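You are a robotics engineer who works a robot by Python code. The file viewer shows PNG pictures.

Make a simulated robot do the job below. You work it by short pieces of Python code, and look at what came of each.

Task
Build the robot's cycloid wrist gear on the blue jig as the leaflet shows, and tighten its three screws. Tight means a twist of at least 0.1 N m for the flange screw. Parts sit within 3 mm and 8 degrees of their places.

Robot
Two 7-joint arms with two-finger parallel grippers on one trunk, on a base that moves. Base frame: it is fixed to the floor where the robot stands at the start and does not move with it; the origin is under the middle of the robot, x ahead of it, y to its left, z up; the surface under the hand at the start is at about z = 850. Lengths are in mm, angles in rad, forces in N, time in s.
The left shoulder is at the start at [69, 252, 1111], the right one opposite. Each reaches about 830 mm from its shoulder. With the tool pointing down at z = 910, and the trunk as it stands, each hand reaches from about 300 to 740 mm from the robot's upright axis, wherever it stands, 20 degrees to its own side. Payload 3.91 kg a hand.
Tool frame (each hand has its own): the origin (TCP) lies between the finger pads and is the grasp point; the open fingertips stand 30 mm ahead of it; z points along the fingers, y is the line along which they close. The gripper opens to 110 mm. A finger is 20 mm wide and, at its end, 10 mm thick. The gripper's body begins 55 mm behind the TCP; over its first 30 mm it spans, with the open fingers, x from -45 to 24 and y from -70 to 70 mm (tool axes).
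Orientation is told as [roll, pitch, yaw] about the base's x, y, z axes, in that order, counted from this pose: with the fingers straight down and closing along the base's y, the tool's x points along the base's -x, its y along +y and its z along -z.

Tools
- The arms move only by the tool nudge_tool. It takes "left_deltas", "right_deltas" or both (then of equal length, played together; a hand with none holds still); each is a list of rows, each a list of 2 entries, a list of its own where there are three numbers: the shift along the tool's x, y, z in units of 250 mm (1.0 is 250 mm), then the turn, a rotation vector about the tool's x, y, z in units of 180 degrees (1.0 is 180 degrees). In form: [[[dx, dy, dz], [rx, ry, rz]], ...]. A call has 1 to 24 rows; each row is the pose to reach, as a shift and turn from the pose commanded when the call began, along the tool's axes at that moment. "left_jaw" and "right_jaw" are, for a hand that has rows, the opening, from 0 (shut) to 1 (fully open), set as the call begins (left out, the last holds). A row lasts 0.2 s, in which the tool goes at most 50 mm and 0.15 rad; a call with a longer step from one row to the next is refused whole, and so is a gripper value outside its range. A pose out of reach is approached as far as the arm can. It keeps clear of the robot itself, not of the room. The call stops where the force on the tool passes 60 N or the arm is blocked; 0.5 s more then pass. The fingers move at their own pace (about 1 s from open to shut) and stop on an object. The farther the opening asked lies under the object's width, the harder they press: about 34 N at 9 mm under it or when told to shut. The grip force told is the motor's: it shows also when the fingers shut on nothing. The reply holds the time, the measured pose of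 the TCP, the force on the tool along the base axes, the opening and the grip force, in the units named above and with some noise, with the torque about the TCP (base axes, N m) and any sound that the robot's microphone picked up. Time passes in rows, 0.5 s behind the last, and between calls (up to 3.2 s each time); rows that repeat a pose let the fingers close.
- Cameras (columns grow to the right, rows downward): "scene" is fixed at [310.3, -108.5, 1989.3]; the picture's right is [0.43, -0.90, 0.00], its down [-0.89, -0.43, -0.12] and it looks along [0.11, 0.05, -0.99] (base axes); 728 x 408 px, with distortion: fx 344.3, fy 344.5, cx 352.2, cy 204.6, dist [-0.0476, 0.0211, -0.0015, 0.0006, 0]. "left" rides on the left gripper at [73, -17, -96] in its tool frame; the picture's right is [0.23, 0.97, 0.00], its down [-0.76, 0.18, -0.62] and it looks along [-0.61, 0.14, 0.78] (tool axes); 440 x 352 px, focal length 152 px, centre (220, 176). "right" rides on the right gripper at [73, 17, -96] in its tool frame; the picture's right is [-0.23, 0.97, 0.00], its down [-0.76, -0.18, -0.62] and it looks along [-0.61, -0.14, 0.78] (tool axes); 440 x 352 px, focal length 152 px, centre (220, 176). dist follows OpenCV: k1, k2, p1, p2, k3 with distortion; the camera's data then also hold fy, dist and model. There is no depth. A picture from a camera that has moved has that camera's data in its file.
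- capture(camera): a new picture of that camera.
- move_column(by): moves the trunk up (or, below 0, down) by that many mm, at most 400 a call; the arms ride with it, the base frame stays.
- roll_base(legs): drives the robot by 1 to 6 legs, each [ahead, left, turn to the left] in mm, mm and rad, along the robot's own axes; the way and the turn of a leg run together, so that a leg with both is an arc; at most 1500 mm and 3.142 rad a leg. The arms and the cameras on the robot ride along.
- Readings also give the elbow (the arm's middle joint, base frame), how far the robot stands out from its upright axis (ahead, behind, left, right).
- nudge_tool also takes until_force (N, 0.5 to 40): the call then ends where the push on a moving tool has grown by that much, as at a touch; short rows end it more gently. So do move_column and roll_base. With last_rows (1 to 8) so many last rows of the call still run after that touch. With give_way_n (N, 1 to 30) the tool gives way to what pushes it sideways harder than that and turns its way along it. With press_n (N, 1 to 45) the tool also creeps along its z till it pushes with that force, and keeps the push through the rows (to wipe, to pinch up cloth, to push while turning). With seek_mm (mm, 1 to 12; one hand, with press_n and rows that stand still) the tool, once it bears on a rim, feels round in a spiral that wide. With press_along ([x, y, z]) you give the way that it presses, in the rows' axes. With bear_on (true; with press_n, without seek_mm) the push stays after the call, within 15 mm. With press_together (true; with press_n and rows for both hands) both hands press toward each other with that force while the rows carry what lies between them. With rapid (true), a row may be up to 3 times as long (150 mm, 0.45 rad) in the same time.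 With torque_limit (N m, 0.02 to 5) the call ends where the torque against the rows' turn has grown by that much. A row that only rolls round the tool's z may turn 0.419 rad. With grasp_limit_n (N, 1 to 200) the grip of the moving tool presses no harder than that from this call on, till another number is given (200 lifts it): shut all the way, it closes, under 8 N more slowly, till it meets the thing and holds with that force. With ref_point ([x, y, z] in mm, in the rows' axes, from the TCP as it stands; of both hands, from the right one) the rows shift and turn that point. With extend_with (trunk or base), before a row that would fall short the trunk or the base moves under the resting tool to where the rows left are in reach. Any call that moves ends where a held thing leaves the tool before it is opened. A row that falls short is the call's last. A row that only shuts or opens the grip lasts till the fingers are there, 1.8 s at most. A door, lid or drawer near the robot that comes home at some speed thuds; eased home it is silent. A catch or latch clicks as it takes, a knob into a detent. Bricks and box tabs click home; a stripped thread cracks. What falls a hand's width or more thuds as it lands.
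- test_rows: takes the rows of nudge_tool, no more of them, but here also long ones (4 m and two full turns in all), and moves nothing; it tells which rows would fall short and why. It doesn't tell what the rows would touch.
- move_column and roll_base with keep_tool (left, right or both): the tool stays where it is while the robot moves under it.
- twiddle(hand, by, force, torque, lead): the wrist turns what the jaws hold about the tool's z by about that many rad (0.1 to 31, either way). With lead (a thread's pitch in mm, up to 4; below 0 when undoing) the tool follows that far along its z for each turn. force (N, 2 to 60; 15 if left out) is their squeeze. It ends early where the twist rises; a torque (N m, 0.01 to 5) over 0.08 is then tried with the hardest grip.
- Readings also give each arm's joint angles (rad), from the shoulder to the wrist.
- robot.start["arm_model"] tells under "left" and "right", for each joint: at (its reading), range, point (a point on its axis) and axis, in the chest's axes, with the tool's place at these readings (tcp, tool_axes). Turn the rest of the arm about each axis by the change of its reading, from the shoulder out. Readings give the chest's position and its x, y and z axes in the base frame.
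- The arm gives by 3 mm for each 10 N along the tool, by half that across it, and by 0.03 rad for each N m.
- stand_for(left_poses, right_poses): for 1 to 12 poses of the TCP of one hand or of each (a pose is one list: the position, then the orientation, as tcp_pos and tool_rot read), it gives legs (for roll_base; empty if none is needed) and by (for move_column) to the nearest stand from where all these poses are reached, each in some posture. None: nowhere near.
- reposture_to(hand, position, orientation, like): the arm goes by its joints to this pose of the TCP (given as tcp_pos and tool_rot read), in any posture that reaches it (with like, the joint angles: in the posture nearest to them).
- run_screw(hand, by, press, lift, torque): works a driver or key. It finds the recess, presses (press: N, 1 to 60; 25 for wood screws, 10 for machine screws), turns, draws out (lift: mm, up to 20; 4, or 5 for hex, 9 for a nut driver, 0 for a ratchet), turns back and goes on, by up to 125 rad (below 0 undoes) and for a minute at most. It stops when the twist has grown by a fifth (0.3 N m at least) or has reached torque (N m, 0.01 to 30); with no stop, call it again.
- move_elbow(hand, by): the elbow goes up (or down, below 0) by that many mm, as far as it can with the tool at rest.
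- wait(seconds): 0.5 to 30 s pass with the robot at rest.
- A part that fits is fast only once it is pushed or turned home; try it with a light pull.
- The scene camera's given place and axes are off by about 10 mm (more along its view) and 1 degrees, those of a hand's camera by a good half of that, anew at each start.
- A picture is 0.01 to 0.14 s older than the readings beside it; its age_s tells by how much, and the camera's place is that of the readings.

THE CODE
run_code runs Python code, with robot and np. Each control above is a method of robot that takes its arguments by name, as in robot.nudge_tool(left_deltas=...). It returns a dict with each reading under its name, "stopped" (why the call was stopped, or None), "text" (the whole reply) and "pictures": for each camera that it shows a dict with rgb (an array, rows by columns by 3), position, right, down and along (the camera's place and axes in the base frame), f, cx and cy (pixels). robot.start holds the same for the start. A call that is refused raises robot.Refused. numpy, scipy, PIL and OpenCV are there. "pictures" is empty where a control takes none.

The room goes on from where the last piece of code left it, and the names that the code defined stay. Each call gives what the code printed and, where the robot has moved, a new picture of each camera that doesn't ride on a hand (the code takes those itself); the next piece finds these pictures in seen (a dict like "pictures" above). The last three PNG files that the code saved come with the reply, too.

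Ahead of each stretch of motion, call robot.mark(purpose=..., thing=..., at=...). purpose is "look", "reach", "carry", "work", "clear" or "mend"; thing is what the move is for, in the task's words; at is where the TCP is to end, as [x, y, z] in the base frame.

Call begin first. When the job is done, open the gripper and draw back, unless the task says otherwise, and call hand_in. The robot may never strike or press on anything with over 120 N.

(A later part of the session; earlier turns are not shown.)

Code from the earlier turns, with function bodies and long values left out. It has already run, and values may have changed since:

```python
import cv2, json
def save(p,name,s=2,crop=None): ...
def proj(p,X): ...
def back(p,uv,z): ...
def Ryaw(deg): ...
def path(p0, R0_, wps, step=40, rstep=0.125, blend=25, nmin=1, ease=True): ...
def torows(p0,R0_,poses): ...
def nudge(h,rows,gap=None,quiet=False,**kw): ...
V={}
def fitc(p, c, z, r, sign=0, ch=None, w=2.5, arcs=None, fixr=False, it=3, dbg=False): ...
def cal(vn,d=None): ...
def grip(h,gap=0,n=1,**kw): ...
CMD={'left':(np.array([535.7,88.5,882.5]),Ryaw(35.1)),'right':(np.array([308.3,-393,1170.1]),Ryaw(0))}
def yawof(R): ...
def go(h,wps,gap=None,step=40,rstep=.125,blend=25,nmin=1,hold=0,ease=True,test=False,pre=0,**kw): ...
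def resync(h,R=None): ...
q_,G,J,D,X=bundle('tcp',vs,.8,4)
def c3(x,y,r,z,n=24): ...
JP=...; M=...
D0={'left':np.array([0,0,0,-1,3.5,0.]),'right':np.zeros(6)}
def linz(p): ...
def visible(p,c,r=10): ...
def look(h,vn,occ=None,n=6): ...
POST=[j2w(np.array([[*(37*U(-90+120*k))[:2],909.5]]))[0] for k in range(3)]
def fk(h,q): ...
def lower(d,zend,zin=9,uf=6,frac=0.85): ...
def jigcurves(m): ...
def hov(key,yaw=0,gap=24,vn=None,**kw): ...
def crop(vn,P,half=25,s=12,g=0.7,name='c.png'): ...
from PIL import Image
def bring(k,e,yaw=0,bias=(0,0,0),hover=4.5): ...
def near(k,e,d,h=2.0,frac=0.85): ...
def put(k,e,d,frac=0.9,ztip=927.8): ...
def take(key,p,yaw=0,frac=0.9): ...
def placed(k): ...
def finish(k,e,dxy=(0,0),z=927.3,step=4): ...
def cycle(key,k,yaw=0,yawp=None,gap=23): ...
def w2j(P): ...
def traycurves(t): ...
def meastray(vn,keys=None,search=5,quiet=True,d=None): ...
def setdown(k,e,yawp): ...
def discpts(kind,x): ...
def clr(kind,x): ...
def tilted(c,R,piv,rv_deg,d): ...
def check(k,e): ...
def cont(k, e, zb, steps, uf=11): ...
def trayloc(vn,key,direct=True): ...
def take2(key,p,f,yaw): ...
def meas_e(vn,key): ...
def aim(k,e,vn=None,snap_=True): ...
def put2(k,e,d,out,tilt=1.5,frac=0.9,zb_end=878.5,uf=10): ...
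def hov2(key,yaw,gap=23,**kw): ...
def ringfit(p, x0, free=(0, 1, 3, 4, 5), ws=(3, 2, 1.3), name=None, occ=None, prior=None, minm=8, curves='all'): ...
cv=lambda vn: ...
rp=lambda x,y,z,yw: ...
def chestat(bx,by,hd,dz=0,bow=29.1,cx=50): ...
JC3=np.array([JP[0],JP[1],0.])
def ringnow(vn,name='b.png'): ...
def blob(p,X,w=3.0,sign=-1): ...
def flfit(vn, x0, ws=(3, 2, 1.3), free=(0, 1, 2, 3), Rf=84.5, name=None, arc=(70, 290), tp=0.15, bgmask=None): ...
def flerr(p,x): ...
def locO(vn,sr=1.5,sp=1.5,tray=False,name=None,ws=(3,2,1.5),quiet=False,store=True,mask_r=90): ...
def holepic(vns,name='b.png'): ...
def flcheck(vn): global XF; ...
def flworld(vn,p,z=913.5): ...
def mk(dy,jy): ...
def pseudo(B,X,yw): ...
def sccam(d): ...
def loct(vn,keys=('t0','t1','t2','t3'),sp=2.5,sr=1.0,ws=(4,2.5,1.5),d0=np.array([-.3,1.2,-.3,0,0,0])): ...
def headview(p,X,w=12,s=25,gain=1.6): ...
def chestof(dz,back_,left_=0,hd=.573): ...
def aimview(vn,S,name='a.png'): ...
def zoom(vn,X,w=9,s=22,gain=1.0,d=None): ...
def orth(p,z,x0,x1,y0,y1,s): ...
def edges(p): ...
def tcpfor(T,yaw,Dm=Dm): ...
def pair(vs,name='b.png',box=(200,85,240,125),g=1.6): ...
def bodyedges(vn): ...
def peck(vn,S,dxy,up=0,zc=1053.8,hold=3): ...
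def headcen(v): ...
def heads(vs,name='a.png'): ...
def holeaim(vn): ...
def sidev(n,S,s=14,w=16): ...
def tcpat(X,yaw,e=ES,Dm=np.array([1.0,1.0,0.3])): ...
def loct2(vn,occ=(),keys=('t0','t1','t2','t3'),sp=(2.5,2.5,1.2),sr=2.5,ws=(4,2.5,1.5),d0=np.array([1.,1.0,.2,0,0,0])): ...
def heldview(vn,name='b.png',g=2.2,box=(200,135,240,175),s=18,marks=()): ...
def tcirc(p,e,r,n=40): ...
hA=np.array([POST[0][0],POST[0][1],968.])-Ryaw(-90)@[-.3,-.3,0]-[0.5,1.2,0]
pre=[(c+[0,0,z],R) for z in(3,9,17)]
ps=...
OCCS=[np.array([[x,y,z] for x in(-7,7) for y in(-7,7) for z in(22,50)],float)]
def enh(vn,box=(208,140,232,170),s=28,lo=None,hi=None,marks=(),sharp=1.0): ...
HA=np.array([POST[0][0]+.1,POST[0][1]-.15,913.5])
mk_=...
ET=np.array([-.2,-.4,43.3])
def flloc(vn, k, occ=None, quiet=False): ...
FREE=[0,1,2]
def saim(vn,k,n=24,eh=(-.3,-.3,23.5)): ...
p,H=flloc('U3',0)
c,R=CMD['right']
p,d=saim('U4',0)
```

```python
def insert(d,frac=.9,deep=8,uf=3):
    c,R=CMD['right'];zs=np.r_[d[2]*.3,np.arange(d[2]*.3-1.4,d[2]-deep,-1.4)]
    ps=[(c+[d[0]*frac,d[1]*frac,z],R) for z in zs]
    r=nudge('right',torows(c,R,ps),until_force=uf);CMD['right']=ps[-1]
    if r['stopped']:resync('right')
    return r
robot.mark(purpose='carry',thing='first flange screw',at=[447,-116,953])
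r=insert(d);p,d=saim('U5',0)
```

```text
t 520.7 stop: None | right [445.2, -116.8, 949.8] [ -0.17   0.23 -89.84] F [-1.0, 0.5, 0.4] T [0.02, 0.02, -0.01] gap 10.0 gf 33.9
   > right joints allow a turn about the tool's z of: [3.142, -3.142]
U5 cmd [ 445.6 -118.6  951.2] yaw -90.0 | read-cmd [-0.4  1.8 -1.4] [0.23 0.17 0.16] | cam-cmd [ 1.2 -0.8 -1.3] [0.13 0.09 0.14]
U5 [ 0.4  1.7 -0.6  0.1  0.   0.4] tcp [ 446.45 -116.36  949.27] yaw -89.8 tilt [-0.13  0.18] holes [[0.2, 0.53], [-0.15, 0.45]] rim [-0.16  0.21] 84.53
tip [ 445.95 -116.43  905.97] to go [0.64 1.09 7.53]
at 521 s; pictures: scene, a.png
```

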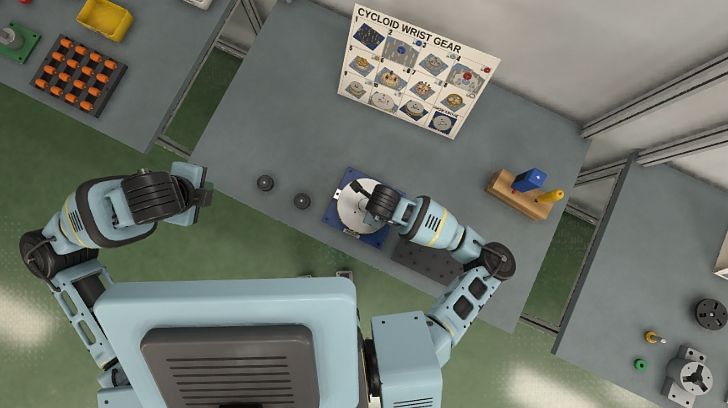

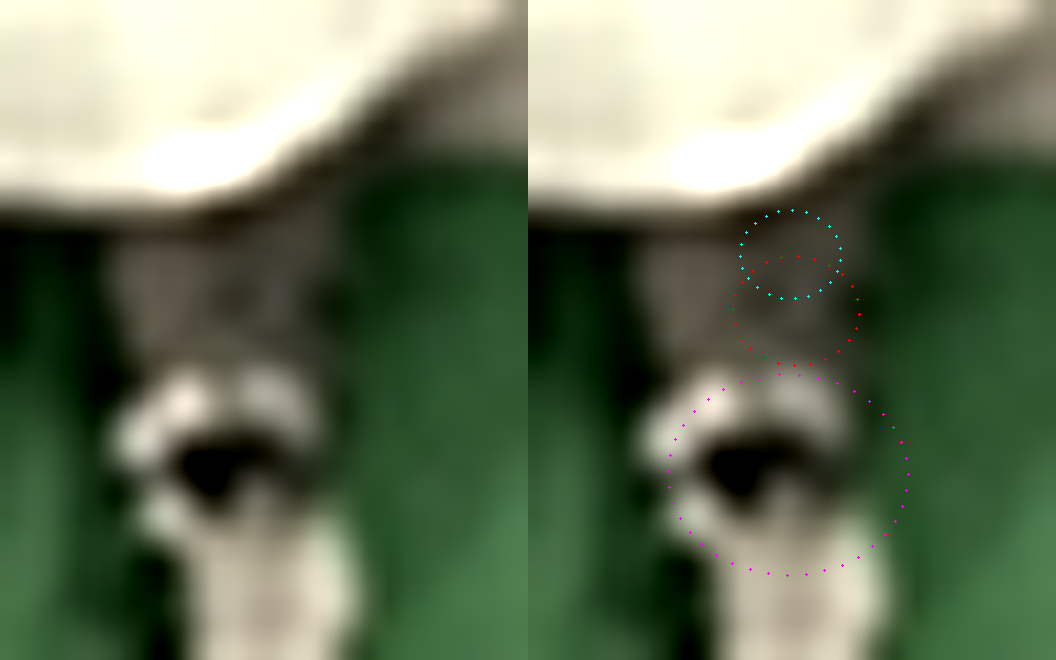

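```python
c,R=CMD['right']
ps=[(c+[.4,.7,z],R) for z in(-.9,-1.8,-2.7,-3.6,-4.5,-4.5)]
r=nudge('right',torows(c,R,ps),until_force=2.5);CMD['right']=ps[-1]
if r['stopped']:resync('right')
p,d=saim('U6',0)
```

```text
t 522.0 stop: stopped in row 4 (right hand): the force on the tool changed by as much as was asked; the commanded pose now lies on the row's line, as far along as the tool got | right [445.5, -114.9, 951.1] [ -0.29   0.23 -89.84] F [-1.2, 0.6, -1.2] T [0.02, 0.04, 0.0] gap 10.0 gf 34.1
   > right joints allow a turn about the tool's z of: [3.142, -3.142]
   > stopped in row 4 (right hand): the force on the tool changed by as much as was asked; the commanded pose now lies on the row's line, as far along as the tool got
U6 cmd [ 445.8 -116.3  950.1] yaw -89.8 | read-cmd [-0.3  1.4  1. ] [-0.03  0.05  0.01] | cam-cmd [ 0.3 -1.4 -1. ] [ 0.03 -0.05 -0.01]
U6 [ 1.3  0.3 -1.  -0.  -0.1  0.4] tcp [ 447.1  -116.05  949.13] yaw -89.8 tilt [-0.23  0.25] holes [[0.18, 0.1], [0.1, 0.07]] rim [-0.12  0.01] 84.49
tip [ 446.53 -116.06  905.83] to go [0.15 0.39 7.67]
at 522 s; pictures: scene, a.png
```

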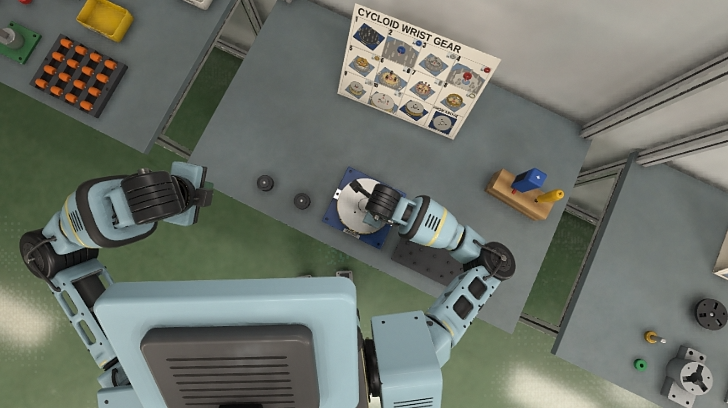

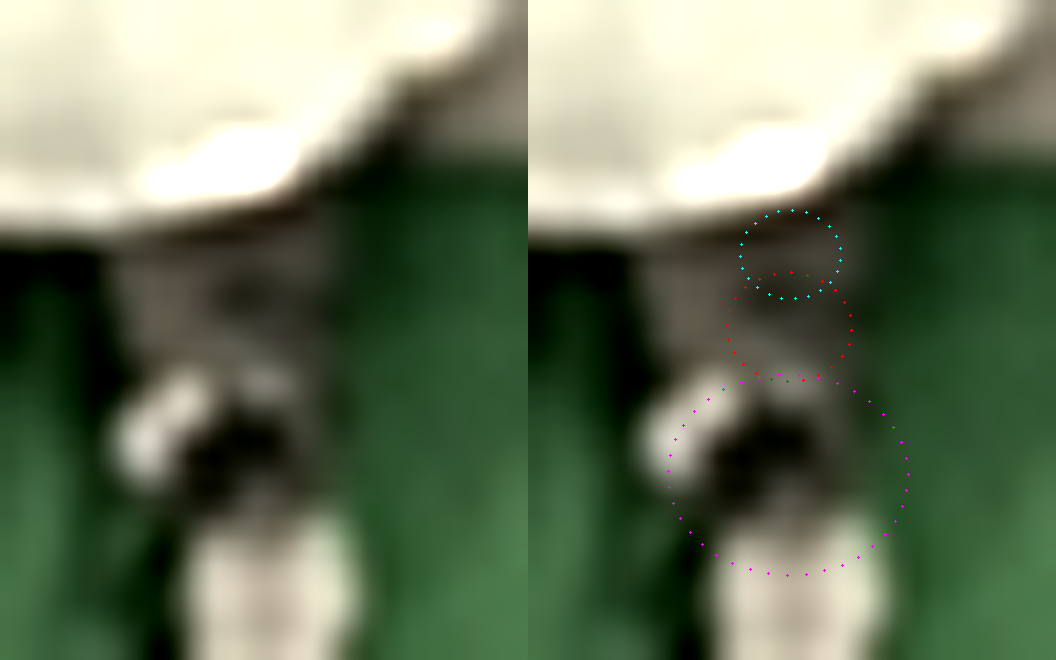

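```python
c,R=CMD['right']
robot.mark(purpose='clear',thing='first flange screw',at=(c+[0,0,22]).round().tolist())
ps=[(c,R),(c,R),(c+[0,0,4],R),(c+[0,0,13],R),(c+[0,0,24],R)]
r=nudge('right',torows(c,R,ps),gap=18);CMD['right']=ps[-1]
look('right','U7',n=16);FREE=[1,2];p,H=flloc('U7',0,occ=[])
Image.fromarray(headview(p,np.r_[H[:2],925],gain=1.3)).save('a.png')
save(V['U7'],'b.png',10,(190,115,250,175))
```

```text
t 523.7 stop: None | right [444.8, -115.5, 977.9] [ -0.17   0.34 -89.84] F [0.8, 0.9, 1.1] T [0.04, 0.01, -0.02] gap 17.7 gf 0.0
   > right joints allow a turn about the tool's z of: [2.967, -3.142]
U7 cmd [ 445.8 -116.3  974.1] yaw -89.8 | read-cmd [-1.   0.8  3.8] [ 0.09 -0.06  0.  ] | cam-cmd [ 0.2 -1.3  3.9] [-0.03 -0.19 -0.07]
U7 [ 1.2  1.2 -1.3  0.1 -0.3 -1.3] tcp [ 446.61 -115.4   976.66] yaw -90.0 tilt [-0.09  0.29] holes [[0.07, -0.07], [-0.08, -0.01]] rim [-0.12 -0.08] 84.38
at 524 s; pictures: scene, a.png, b.png
```

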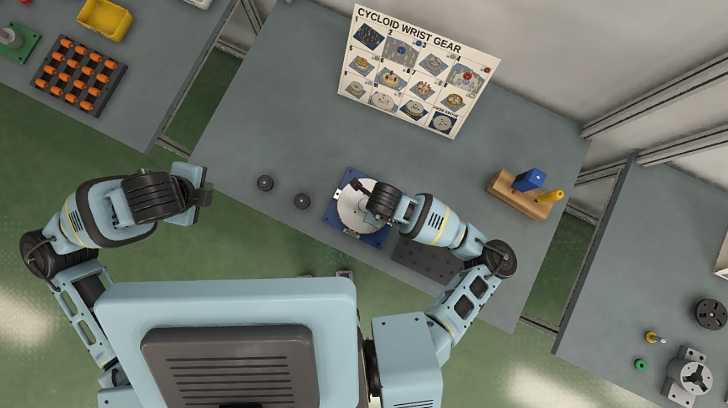

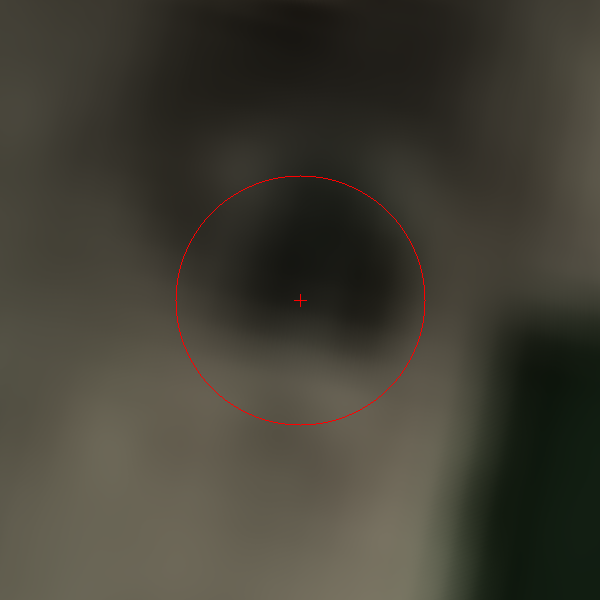

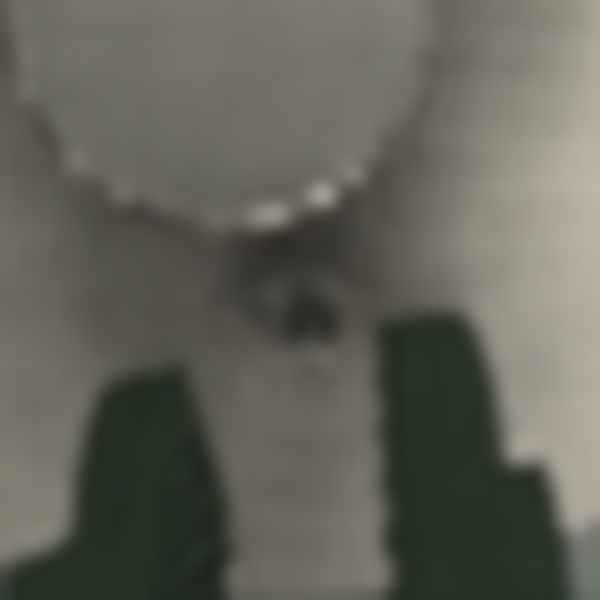

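```python
SB={1:np.array([456.4,-423.6,881.8]),2:np.array([456.1,-455.9,881.8])}
def hoverscrew(i,vn,name):
    resync('right');c,R=CMD['right'];h=tcpat(SB[i]+[0,0,17],-90,e=np.array([-.3,-.3,23.4]))
    robot.mark(purpose='reach',thing=name,at=h.round().tolist())
    r=go('right',[(np.array([c[0]*.7+h[0]*.3,-190,max(c[2],980)]),None if abs(yawof(R)+90)<5 else (yawof(R)-90)/2),(h+[0,25,32],-90),(h,-90)],gap=20,step=40,blend=22)
    look('right',vn,n=12);p=loct2(vn);Image.fromarray(np.hstack([headview(p,SB[i],s=22,gain=g) for g in(1.2,2.5)])).save('a.png');return p
p=hoverscrew(1,'W0','second flange screw')
```

```text
t 526.7 stop: None | right [452.9, -424.7, 925.2] [  0.11  -0.23 -90.3 ] F [-0.7, -0.2, 0.0] T [0.01, -0.02, -0.01] gap 19.8 gf 0.1
   > right joints allow a turn about the tool's z of: [3.491, -2.443]
W0 cmd [ 455.7 -424.3  921.9] yaw -90.0 | read-cmd [-2.8 -0.4  3.3] [-0.23 -0.11 -0.3 ] | cam-cmd [-1.1 -3.1  3.5] [-0.25 -0.19 -0.25]
W0 [ 1.9   0.34  0.08 -0.22 -0.16 -0.46] {'t0': 36, 't1': 10, 't2': 11} med 0.07 [ 455.65 -425.73  925.36] [ 0.16 -0.25]
at 527 s; pictures: scene, a.png
```

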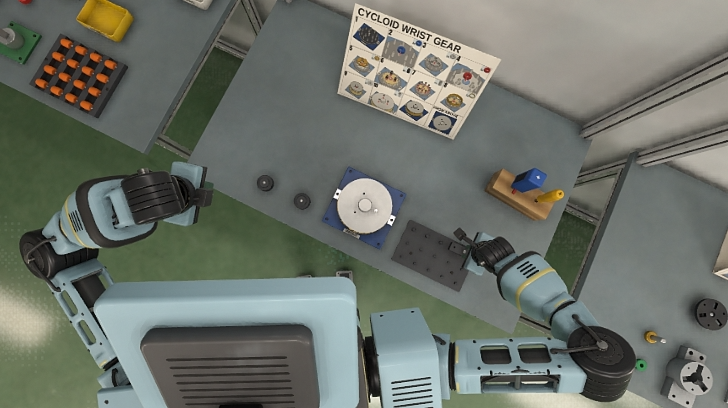

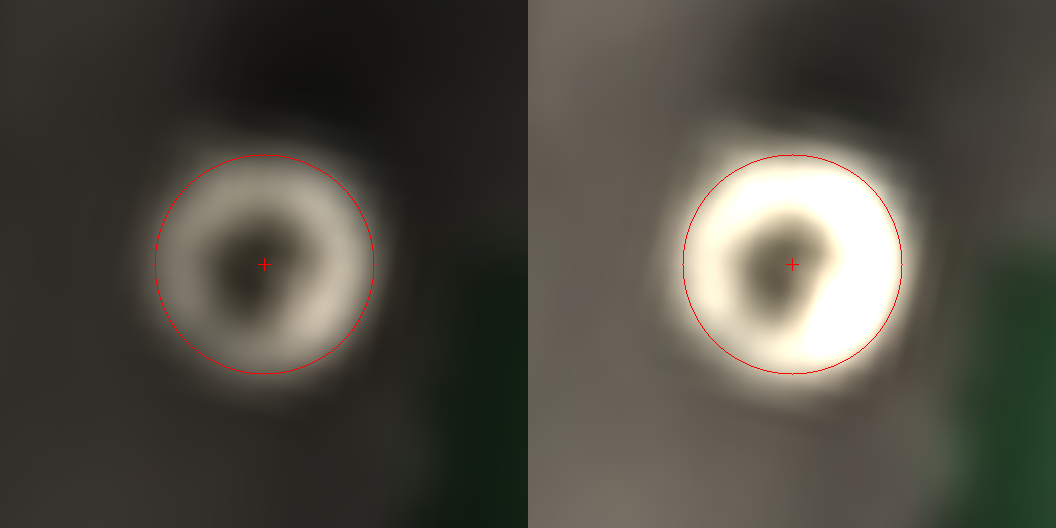

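```python
def takescrew(i,p,off,vn):
    S=SB[i]+np.r_[off,0];d=S-Ryaw(-90)@[-.3,-.3,23.4]-p['tcp'];print(d);c,R=CMD['right']
    r=go('right',[(c+[d[0]*.9,d[1]*.9,-8],None),(c+[d[0]*.9,d[1]*.9,d[2]],None)],step=8,blend=0,until_force=5)
    assert not r['stopped']
    r=grip('right',0);look('right',vn,n=16);p=loct2(vn);e=(S-p['tcp'])@p['R'];print('head in tool',e.round(2))
    mk_=[(tcirc(p,[e[0],-.3,e[2]],5.4),(255,0,255))]
    Image.fromarray(np.hstack([enh('U2',s=18,marks=[(tcirc(cal('U2',D['U2']),[-.3,-.3,23.5],5.4),(255,0,255))]),enh(vn,s=18),enh(vn,s=18,marks=mk_)])).save('a.png');return p,e
p,e=takescrew(1,p,(0,-.15),'W1')
```

```text
[  1.05146902   2.28374068 -20.16028628]
t 528.0 stop: None | right [455.2, -421.7, 904.7] [  0.11  -0.23 -90.3 ] F [0.8, 0.2, -0.5] T [-0.02, 0.0, 0.0] gap 19.8 gf 0.1
   > right joints allow a turn about the tool's z of: [3.491, -2.443]
t 529.0 stop: None | right [455.1, -421.7, 904.8] [  0.11  -0.23 -90.3 ] F [0.9, 0.1, -0.3] T [-0.01, 0.01, -0.03] gap 9.4 gf 34.1
   > right joints allow a turn about the tool's z of: [3.491, -2.443]
W1 cmd [ 456.6 -422.2  901.7] yaw -90.0 | read-cmd [-1.5  0.5  3.1] [-0.23 -0.11 -0.3 ] | cam-cmd [-0.1 -2.9  4. ] [-0.25 -0.21 -0.24]
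W1 [ 1.28  0.56 -0.01 -0.06 -0.15  0.28] {'t0': 35, 't1': 10, 't2': 13} med 0.06 [ 457.11 -422.87  905.27] [ 0.17 -0.24]
head in tool [-0.79 -0.77 23.47]
at 529 s; pictures: scene, a.png
```

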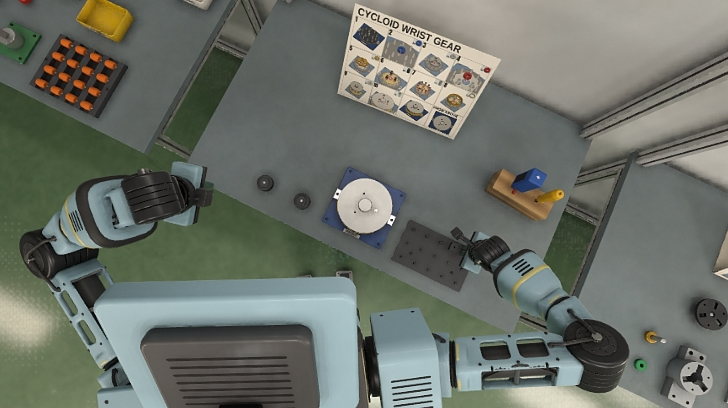

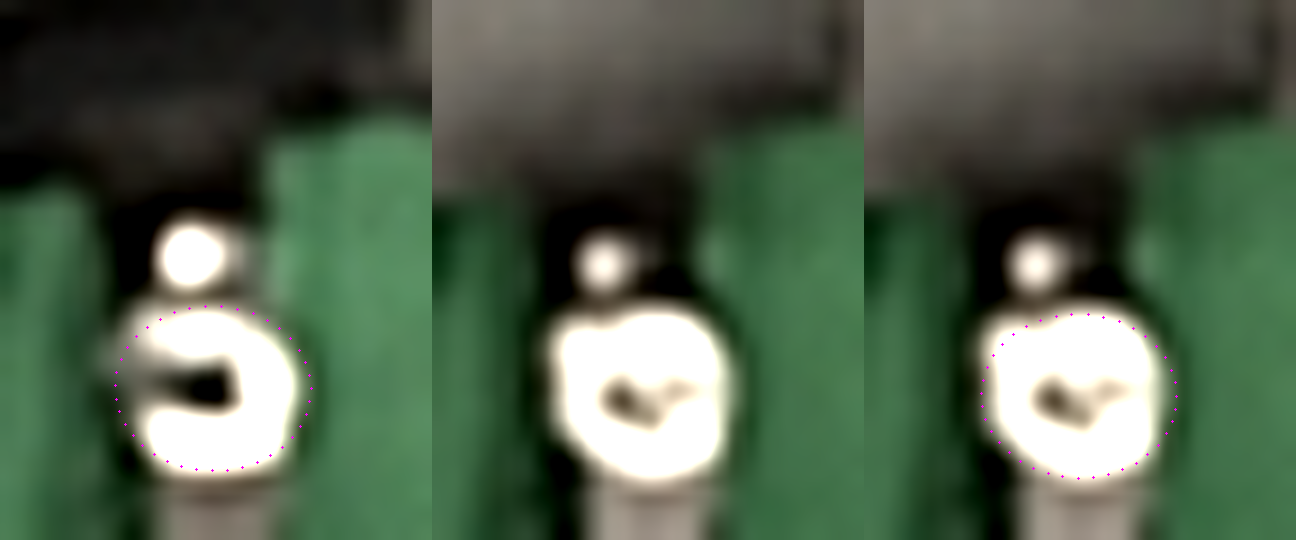

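```python
def carryscrew(k,yaw,name,via):
    resync('right');c,R=CMD['right']
    h=np.array([POST[k][0],POST[k][1],968.])-Ryaw(yaw)@[ET[0],ET[1],0]-[1.0,1.6,0]
    robot.mark(purpose='carry',thing=name,at=h.round().tolist())
    pre=[(c+[0,0,z],R) for z in(3,9,17)]
    ps=pre+path(pre[-1][0],R,[(c+[0,0,50],-90),(np.array(via,float),(yaw-90)/2),(h+[0,0,26],yaw),(h,yaw)],step=38,blend=12)
    rows=torows(c,R,ps);t=robot.test_rows(right_deltas=rows)['text'];print(len(rows),t);assert 'every row' in t
    r=nudge('right',rows);CMD['right']=ps[-1];return r
ET=np.array([-.7,-.5,43.3])
r=carryscrew(1,-140,'second flange screw',(478,-250,996))
p,d=saim('W2',1,eh=(-.7,-.3,23.5))
```

```text
16 every row is in reach
t 533.4 stop: None | right [477.7, -59.7, 967.1] [  -0.06    0.11 -139.57] F [-0.1, 0.4, 0.6] T [-0.01, 0.01, -0.03] gap 9.4 gf 33.9
   > right joints allow a turn about the tool's z of: [2.269, -3.84]
W2 cmd [478.6 -61.8 968. ] yaw -140.0 | read-cmd [-0.9  2.1 -0.9] [ 0.12 -0.05  0.43] | cam-cmd [ 1.3 -2.7 -1.4] [ 0.06 -0.08  0.38]
W2 [ 2.  -0.1 -0.1  0.2 -0.9 -1.5] tcp [480.83 -62.21 966.69] yaw -139.7 tilt [0.12 0.1 ] holes [] rim [-0.6  -0.71] 85.1
tip [480.07 -62.2  923.39] to go [-1.96  1.23 -9.89]
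at 533 s; pictures: scene, a.png
```

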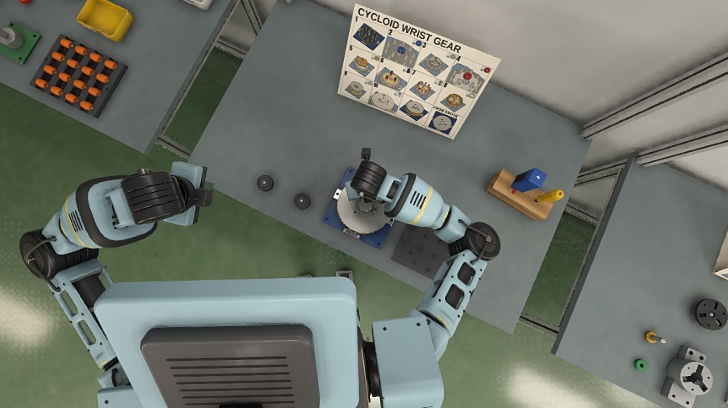

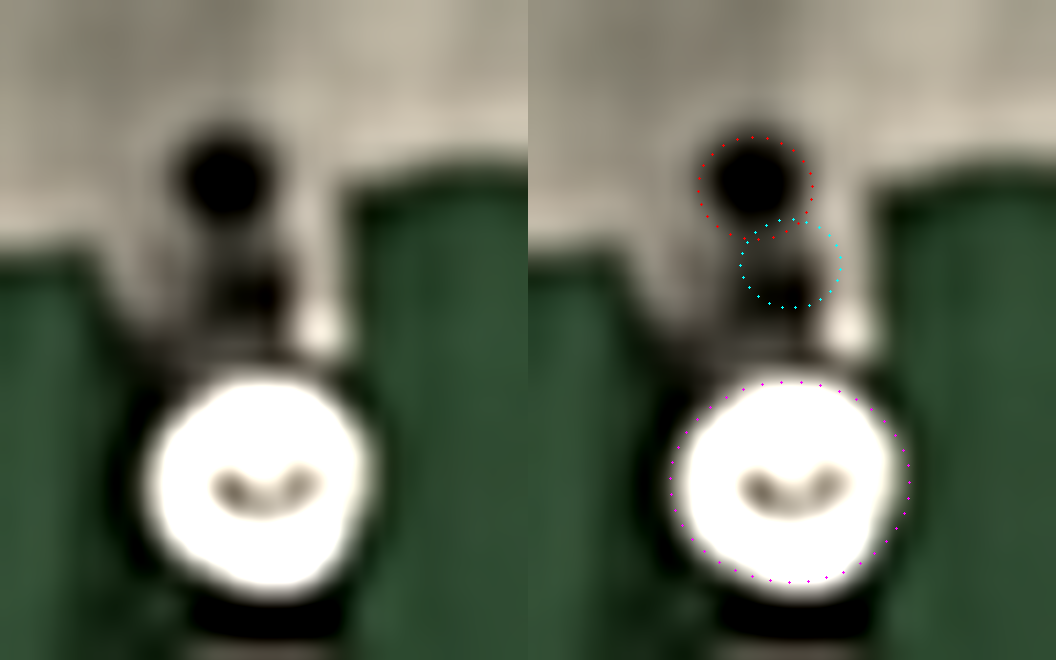

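```python
ET=np.array([-.7,-1.4,43.3])
H=back(p,np.array([208+225/22,140+182/22]),913.5);d=H-(p['tcp']+p['R']@ET);print(H,d)
c,R=CMD['right']
r=go('right',[(c+[d[0]*.85,d[1]*.85,d[2]+3],None)],nmin=2)
p,d=saim('W3',1,eh=(-.7,-.3,23.5))
```

```text
[478.40308372 -60.70867612 913.5       ] [-1.08103008  0.80486244 -9.89016966]
t 534.3 stop: None | right [477.5, -59.8, 957.9] [  -0.06    0.11 -139.57] F [-0.2, -0.8, -1.5] T [0.01, 0.01, 0.02] gap 9.4 gf 34.0
   > right joints allow a turn about the tool's z of: [2.269, -3.84]
W3 cmd [477.7 -61.1 961.1] yaw -140.0 | read-cmd [-0.2  1.3 -3.2] [ 0.12 -0.05  0.43] | cam-cmd [-0.6 -2.  -3.2] [-0.02 -0.16  0.42]
W3 [ 1.3  0.4  1.2  0.2 -0.7 -1. ] tcp [478.62 -61.07 959.06] yaw -139.6 tilt [0.14 0.06] holes [] rim [-0.58 -0.87] 85.15
tip [477.29 -60.41 915.76] to go [ 0.84 -0.72 -2.26]
at 534 s; pictures: scene, a.png
```

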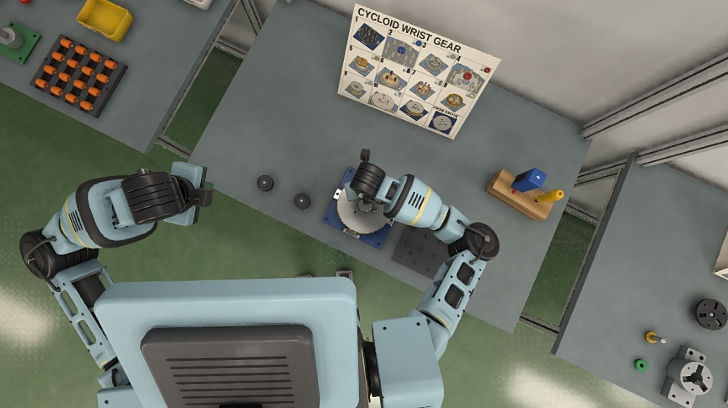

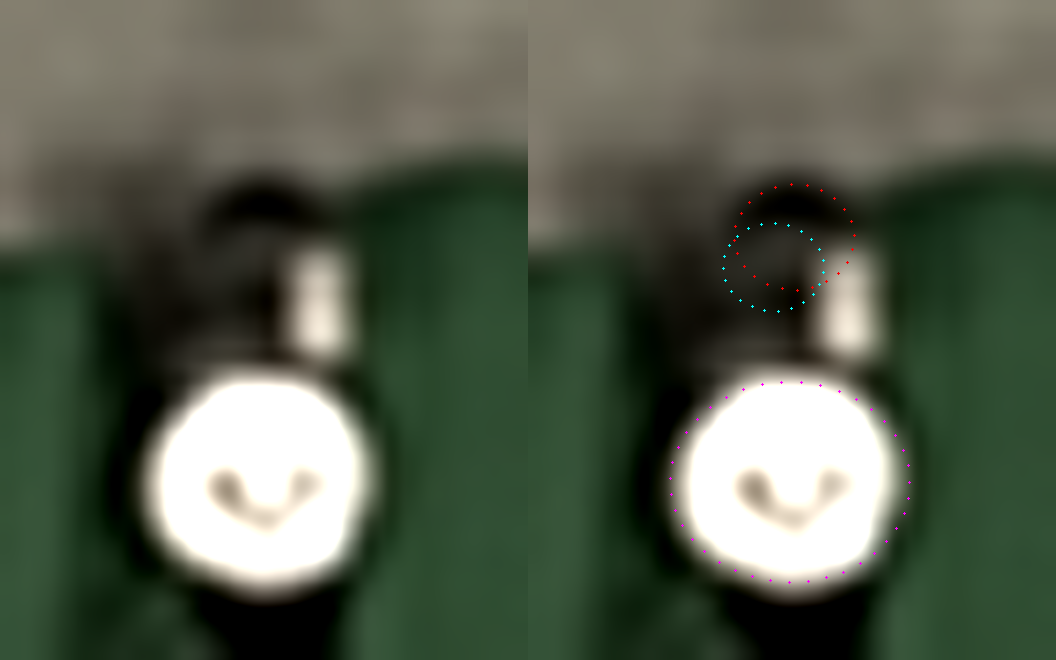

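```python
ET=np.array([-.7,-.3,43.3])
robot.mark(purpose='carry',thing='second flange screw',at=[479,-61,949])
r=insert(np.array([.3,.26,-2.3]),frac=1,deep=11.5,uf=2.5);p,d=saim('W4',1,eh=(-.7,-.3,23.5))
```

```text
t 536.9 stop: stopped in row 10 (right hand): the force on the tool changed by as much as was asked; the commanded pose now lies on the row's line, as far along as the tool got | right [476.9, -59.3, 950.4] [  -0.06    0.11 -139.69] F [-0.3, -0.9, -0.2] T [0.0, -0.01, 0.01] gap 9.4 gf 34.4
   > right joints allow a turn about the tool's z of: [2.269, -3.84]
   > stopped in row 10 (right hand): the force on the tool changed by as much as was asked; the commanded pose now lies on the row's line, as far along as the tool got
W4 cmd [477.3 -60.8 950.7] yaw -139.6 | read-cmd [-0.4  1.5 -0.3] [ 0.04 -0.02 -0.04] | cam-cmd [ 0.4 -1.5  0.3] [-0.04  0.02  0.04]
W4 [ 2.6  0.7  0.8  0.1 -0.5  0.6] tcp [479.89 -60.11 951.48] yaw -139.6 tilt [0.07 0.08] holes [] rim [-0.73 -1.07] 85.32
tip [479.22 -60.27 908.18] to go [-1.23 -1.06  5.32]
at 537 s; pictures: scene, a.png
```

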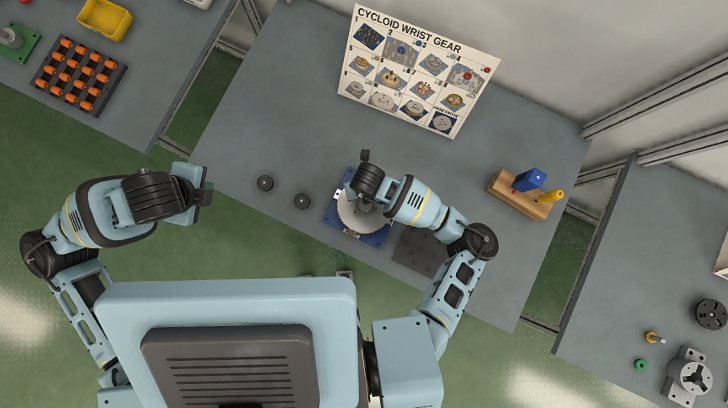

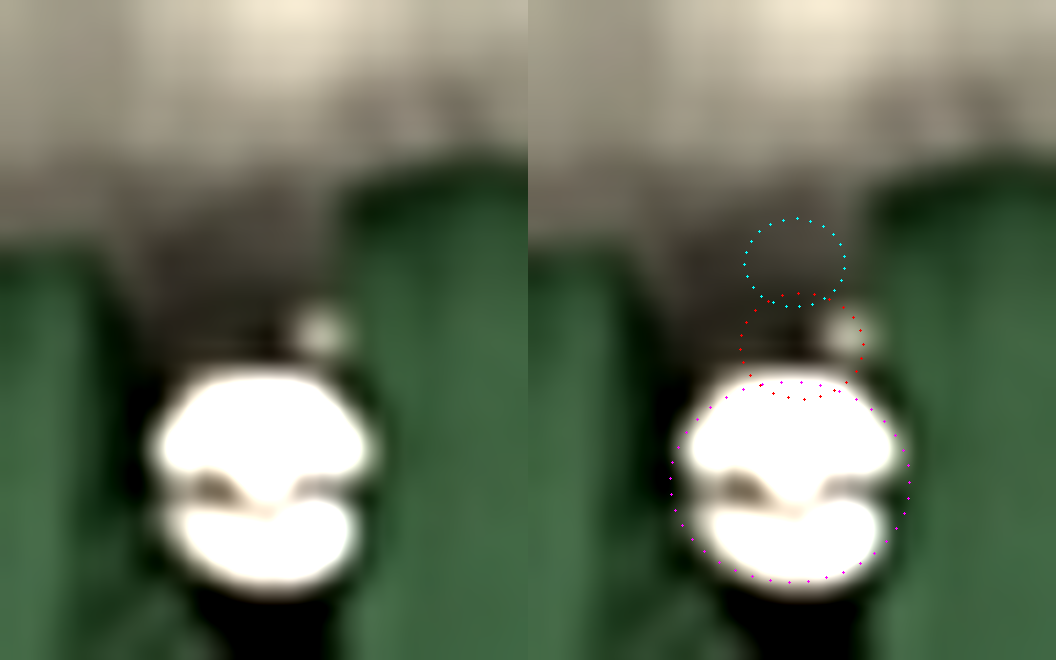

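```python
def letgo(k,vn,name,up=26):
    c,R=CMD['right']
    robot.mark(purpose='clear',thing=name,at=(c+[0,0,up]).round().tolist())
    ps=[(c,R),(c,R),(c+[0,0,4],R),(c+[0,0,14],R),(c+[0,0,up],R)]
    r=nudge('right',torows(c,R,ps),gap=17);CMD['right']=ps[-1]
    look('right',vn,n=16);FREE.remove(k);p,H=flloc(vn,k,occ=[])
    Image.fromarray(np.hstack([headview(p,np.r_[H[:2],925],gain=1.1,s=22),cv2.resize(V[vn]['rgb'][110:176,187:253],(528,528),interpolation=cv2.INTER_CUBIC)])).save('b.png')
letgo(1,'W5','second flange screw')
```

```text
t 538.5 stop: None | right [476.4, -59.8, 978.3] [  -0.06    0.11 -139.69] F [0.1, 0.0, 0.4] T [0.0, 0.01, -0.02] gap 16.7 gf 0.1
   > right joints allow a turn about the tool's z of: [2.269, -3.84]
W5 cmd [477.3 -60.8 976.7] yaw -139.6 | read-cmd [-0.9  1.   1.6] [ 0.04 -0.02 -0.04] | cam-cmd [-0.  -2.   2.6] [-0.12 -0.06  0.13]
W5 [ 3.   1.3  0.3  0.2 -0.9 -2.6] tcp [479.89 -60.05 979.1 ] yaw -139.8 tilt [0.12 0.05] holes [] rim [-0.52 -0.64] 85.1
at 539 s; pictures: scene, b.png
```

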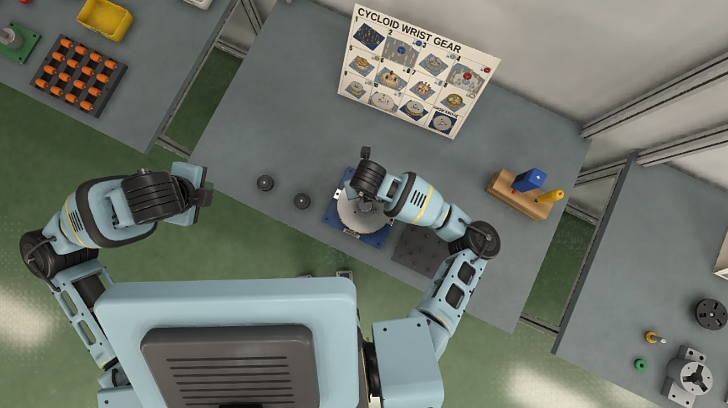

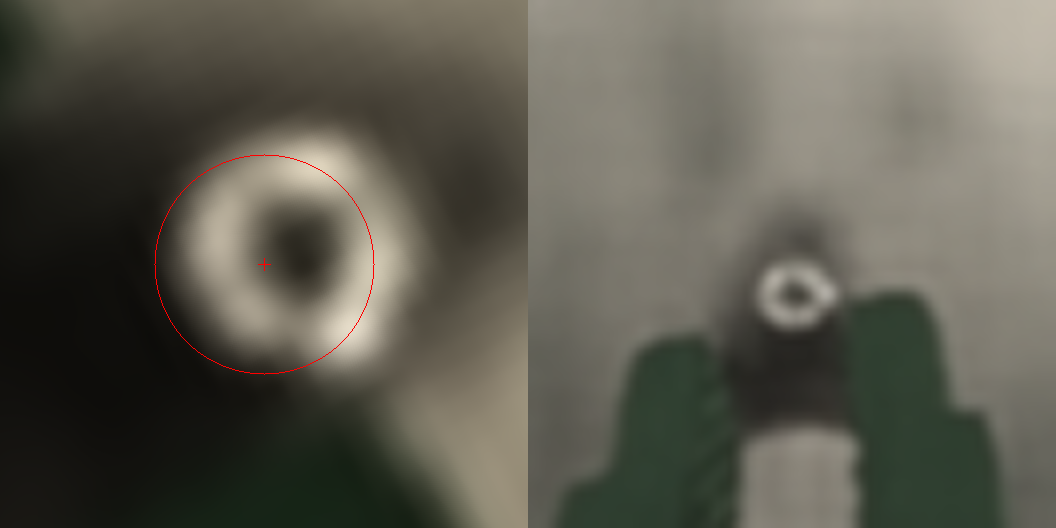

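```python
p=hoverscrew(2,'X0','third flange screw')
```

```text
t 542.0 stop: None | right [452.2, -454.5, 924.1] [  0.06   0.23 -90.3 ] F [-0.8, -0.9, -0.1] T [0.02, -0.01, 0.0] gap 19.4 gf 0.0
   > right joints allow a turn about the tool's z of: [3.665, -2.269]
X0 cmd [ 455.4 -456.6  921.9] yaw -90.0 | read-cmd [-3.2  2.1  2.2] [ 0.23 -0.06 -0.3 ] | cam-cmd [-1.2 -0.3  3. ] [ 0.04 -0.1  -0.35]
X0 [ 1.64  0.19 -0.26 -0.14 -0.32  0.62] {'t0': 30, 't1': 4, 't2': 17} med 0.06 [ 454.84 -455.52  924.25] [0.1  0.13]
at 542 s; pictures: scene, a.png
```

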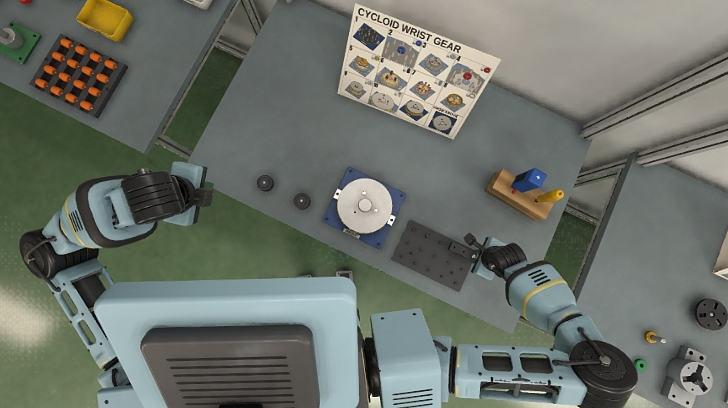

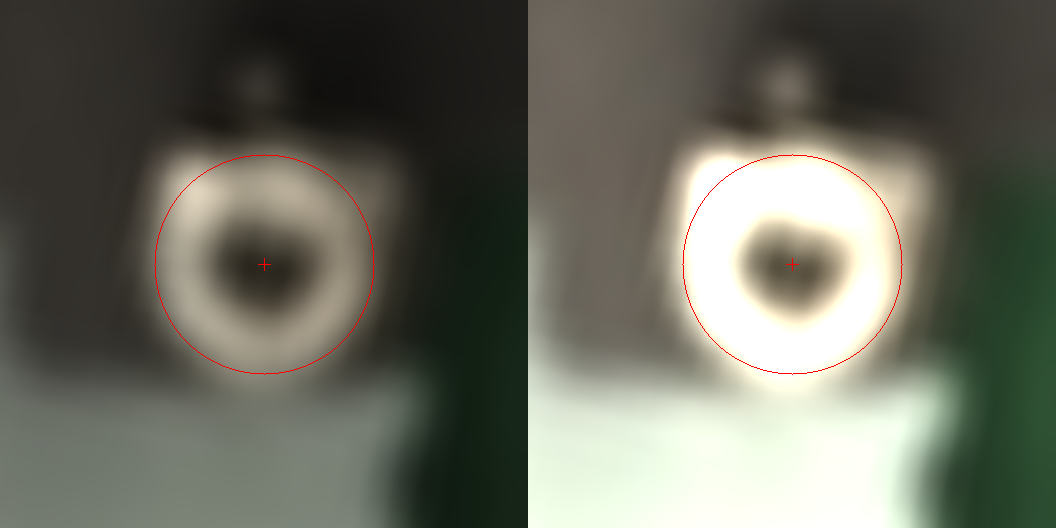

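```python
p,e=takescrew(2,p,(0.1,-.15),'X1')
```

```text
[  1.656454    -0.23394875 -19.05214674]
t 543.2 stop: None | right [453.5, -456.1, 906.2] [ -0.17   0.23 -90.36] F [-0.1, -0.3, 0.1] T [0.01, 0.03, 0.01] gap 19.4 gf 0.0
   > right joints allow a turn about the tool's z of: [3.665, -2.269]
t 543.8 stop: None | right [453.6, -455.4, 906.8] [ -0.17   0.23 -90.36] F [-0.3, -1.1, -0.2] T [0.03, -0.01, -0.01] gap 9.8 gf 33.6
   > right joints allow a turn about the tool's z of: [3.665, -2.269]
X1 cmd [ 456.9 -456.8  902.8] yaw -90.0 | read-cmd [-3.3  1.4  4. ] [ 0.23  0.17 -0.36] | cam-cmd [-0.4 -0.7  3.6] [ 0.23  0.02 -0.22]
X1 [ 1.2   0.35  0.06 -0.37 -0.1  -0.88] {'t0': 29, 't1': 3, 't2': 19} med 0.08 [ 456.24 -456.13  906.67] [-0.09  0.21]
head in tool [-0.01 -0.01 24.87]
at 544 s; pictures: scene, a.png
```

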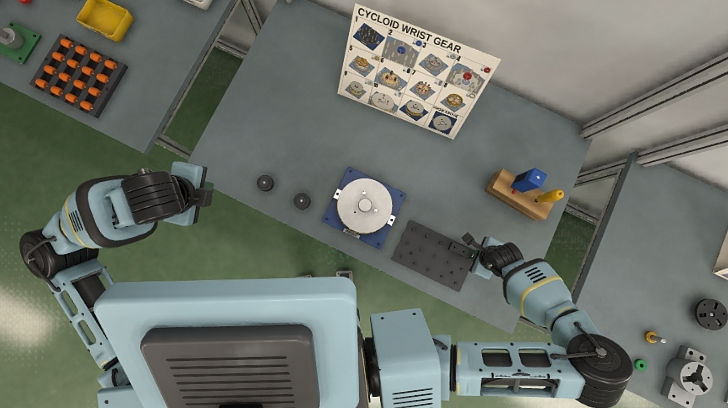

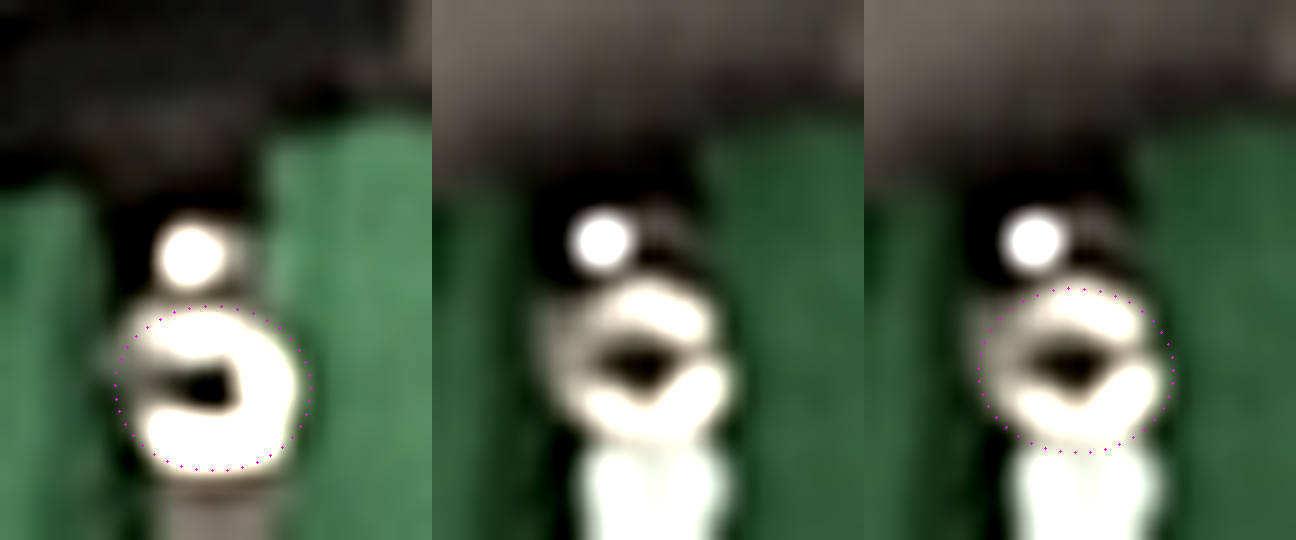

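```python
ET=np.array([0.1,-.3,44.7])
r=carryscrew(2,-40,'third flange screw',(420,-250,996))
p,d=saim('X2',2,eh=(0.1,-.3,24.9))
```

```text
17 every row is in reach
t 548.3 stop: None | right [415.1, -59.2, 965.8] [ -0.17   0.17 -39.99] F [-0.1, 0.6, -0.4] T [-0.03, -0.03, -0.01] gap 9.8 gf 33.5
   > right joints allow a turn about the tool's z of: [3.84, -2.443]
X2 cmd [413.9 -61.6 968. ] yaw -40.0 | read-cmd [ 1.2  2.4 -2.2] [-0.02  0.24  0.01] | cam-cmd [ 3.2 -0.7 -3.3] [-0.06  0.28  0.1 ]
X2 [ 0.1  1.6 -0.3  0.9 -0.4 -1.3] tcp [416.22 -59.22 964.97] yaw -40.0 tilt [-0.24  0.02] holes [] rim [0.56 0.02] 84.65
tip [415.76 -59.37 920.27] to go [-0.57 -0.81 -6.77]
at 548 s; pictures: scene, a.png
```

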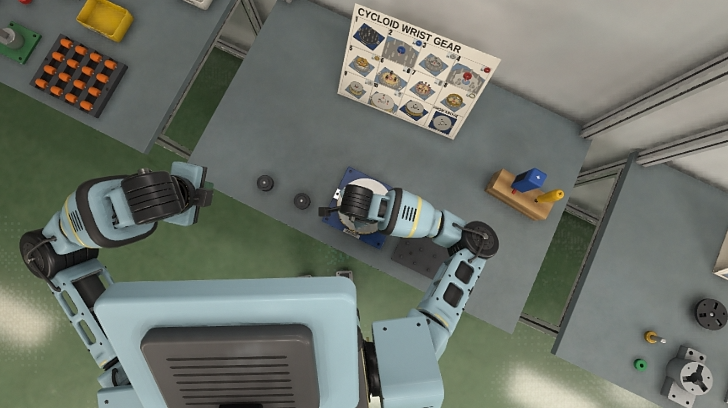

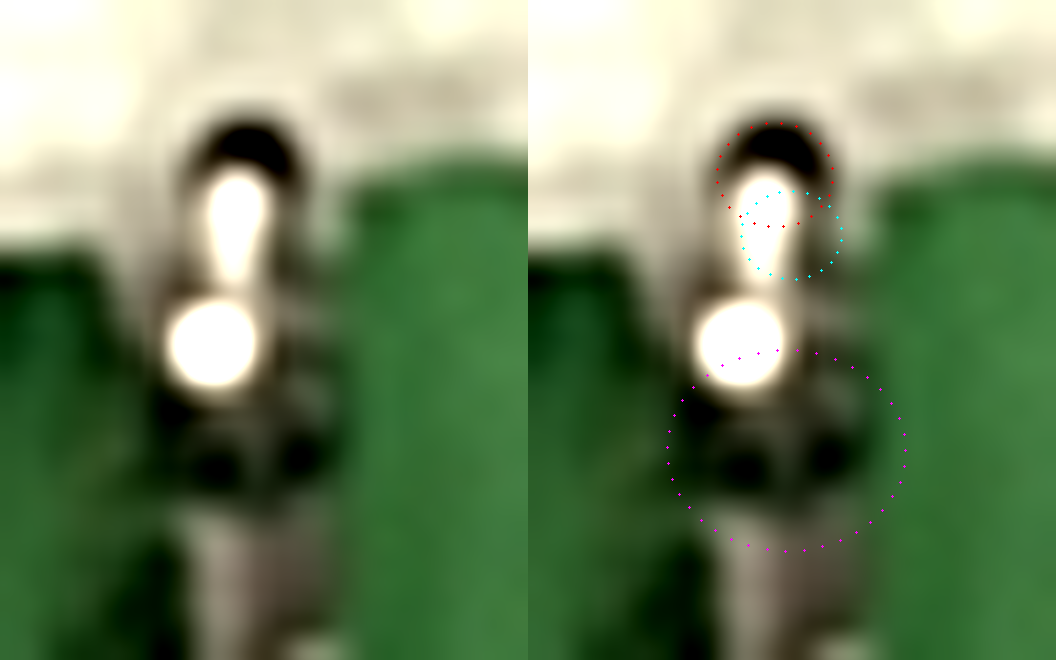

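```python
ET=np.array([0.2,-.55,44.7])
c,R=CMD['right']
r=go('right',[(c+[-.35,-.55,-3.8],None)],nmin=2)
p,d=saim('X3',2,eh=(0.1,-.3,24.9))
```

```text
t 549.1 stop: None | right [413.8, -58.7, 960.7] [ -0.17   0.17 -39.99] F [0.7, 0.3, 0.6] T [0.0, -0.01, -0.01] gap 9.8 gf 33.9
   > right joints allow a turn about the tool's z of: [3.84, -2.443]
X3 cmd [413.5 -62.2 964.2] yaw -40.0 | read-cmd [ 0.3  3.5 -3.5] [-0.02  0.24  0.01] | cam-cmd [ 0.8 -0.  -4.3] [-0.04  0.28  0.15]
X3 [ 1.5  1.4 -0.6  1.  -0.8 -2.3] tcp [415.58 -59.02 959.69] yaw -40.1 tilt [-0.21  0.03] holes [] rim [ 0.58 -0.08] 84.63
tip [414.9  -59.29 914.99] to go [ 0.3  -0.99 -1.49]
at 549 s; pictures: scene, a.png
```

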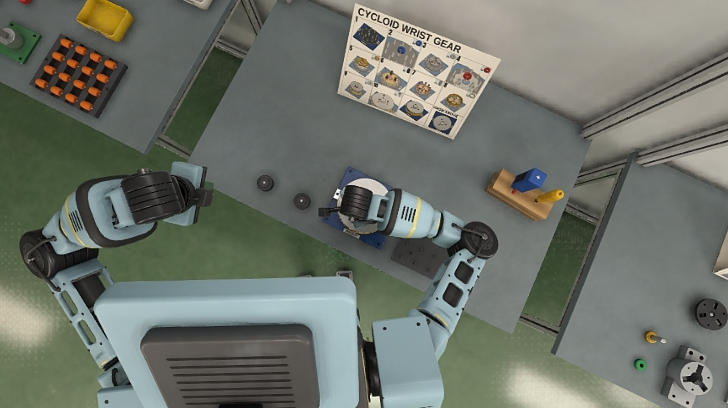

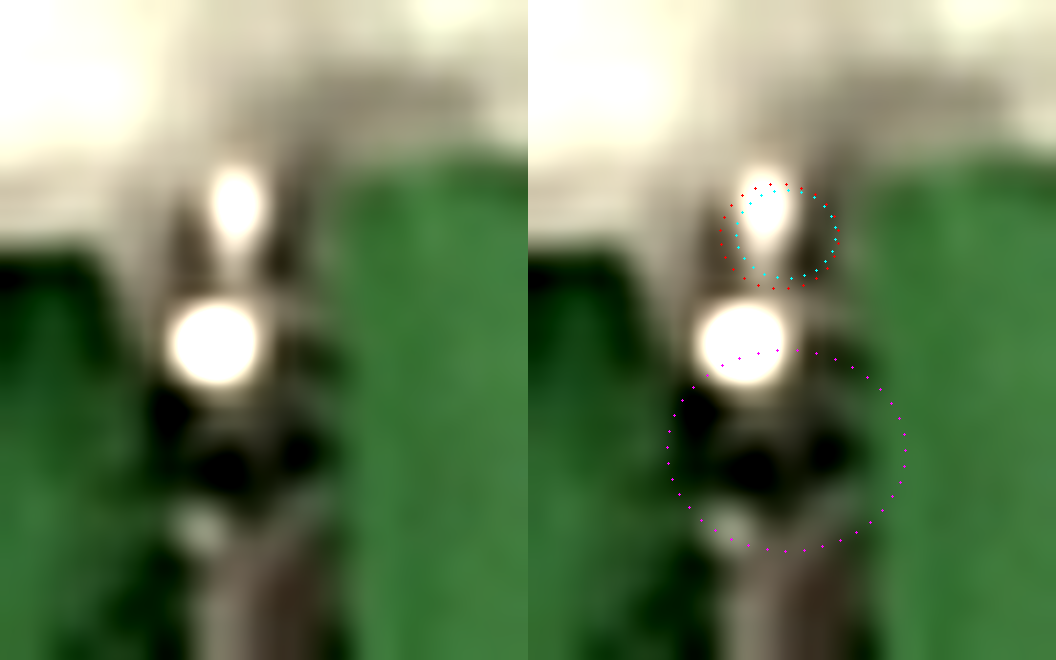

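```python
c,R=CMD['right']
r=go('right',[(c+[.45,-1.1,0],None)],nmin=1)
p,d=saim('X4',2,eh=(0.1,-.3,24.9))
```

```text
t 549.7 stop: None | right [414.1, -61.6, 960.2] [ -0.17   0.17 -39.99] F [0.3, -0.5, -0.1] T [-0.04, -0.03, 0.0] gap 9.8 gf 34.6
   > right joints allow a turn about the tool's z of: [3.84, -2.443]
X4 cmd [414.  -63.3 964.2] yaw -40.0 | read-cmd [ 0.1  1.7 -4. ] [-0.02  0.24  0.01] | cam-cmd [ 2.2 -1.1 -3.3] [-0.07  0.22  0.12]
X4 [ 0.9  2.7 -0.6  1.  -0.7 -1.5] tcp [416.06 -60.26 959.9 ] yaw -40.0 tilt [-0.19  0.01] holes [] rim [ 0.53 -0.14] 84.66
tip [415.4  -60.54 915.21] to go [-0.24  0.19 -1.71]
at 550 s; pictures: scene, a.png
```

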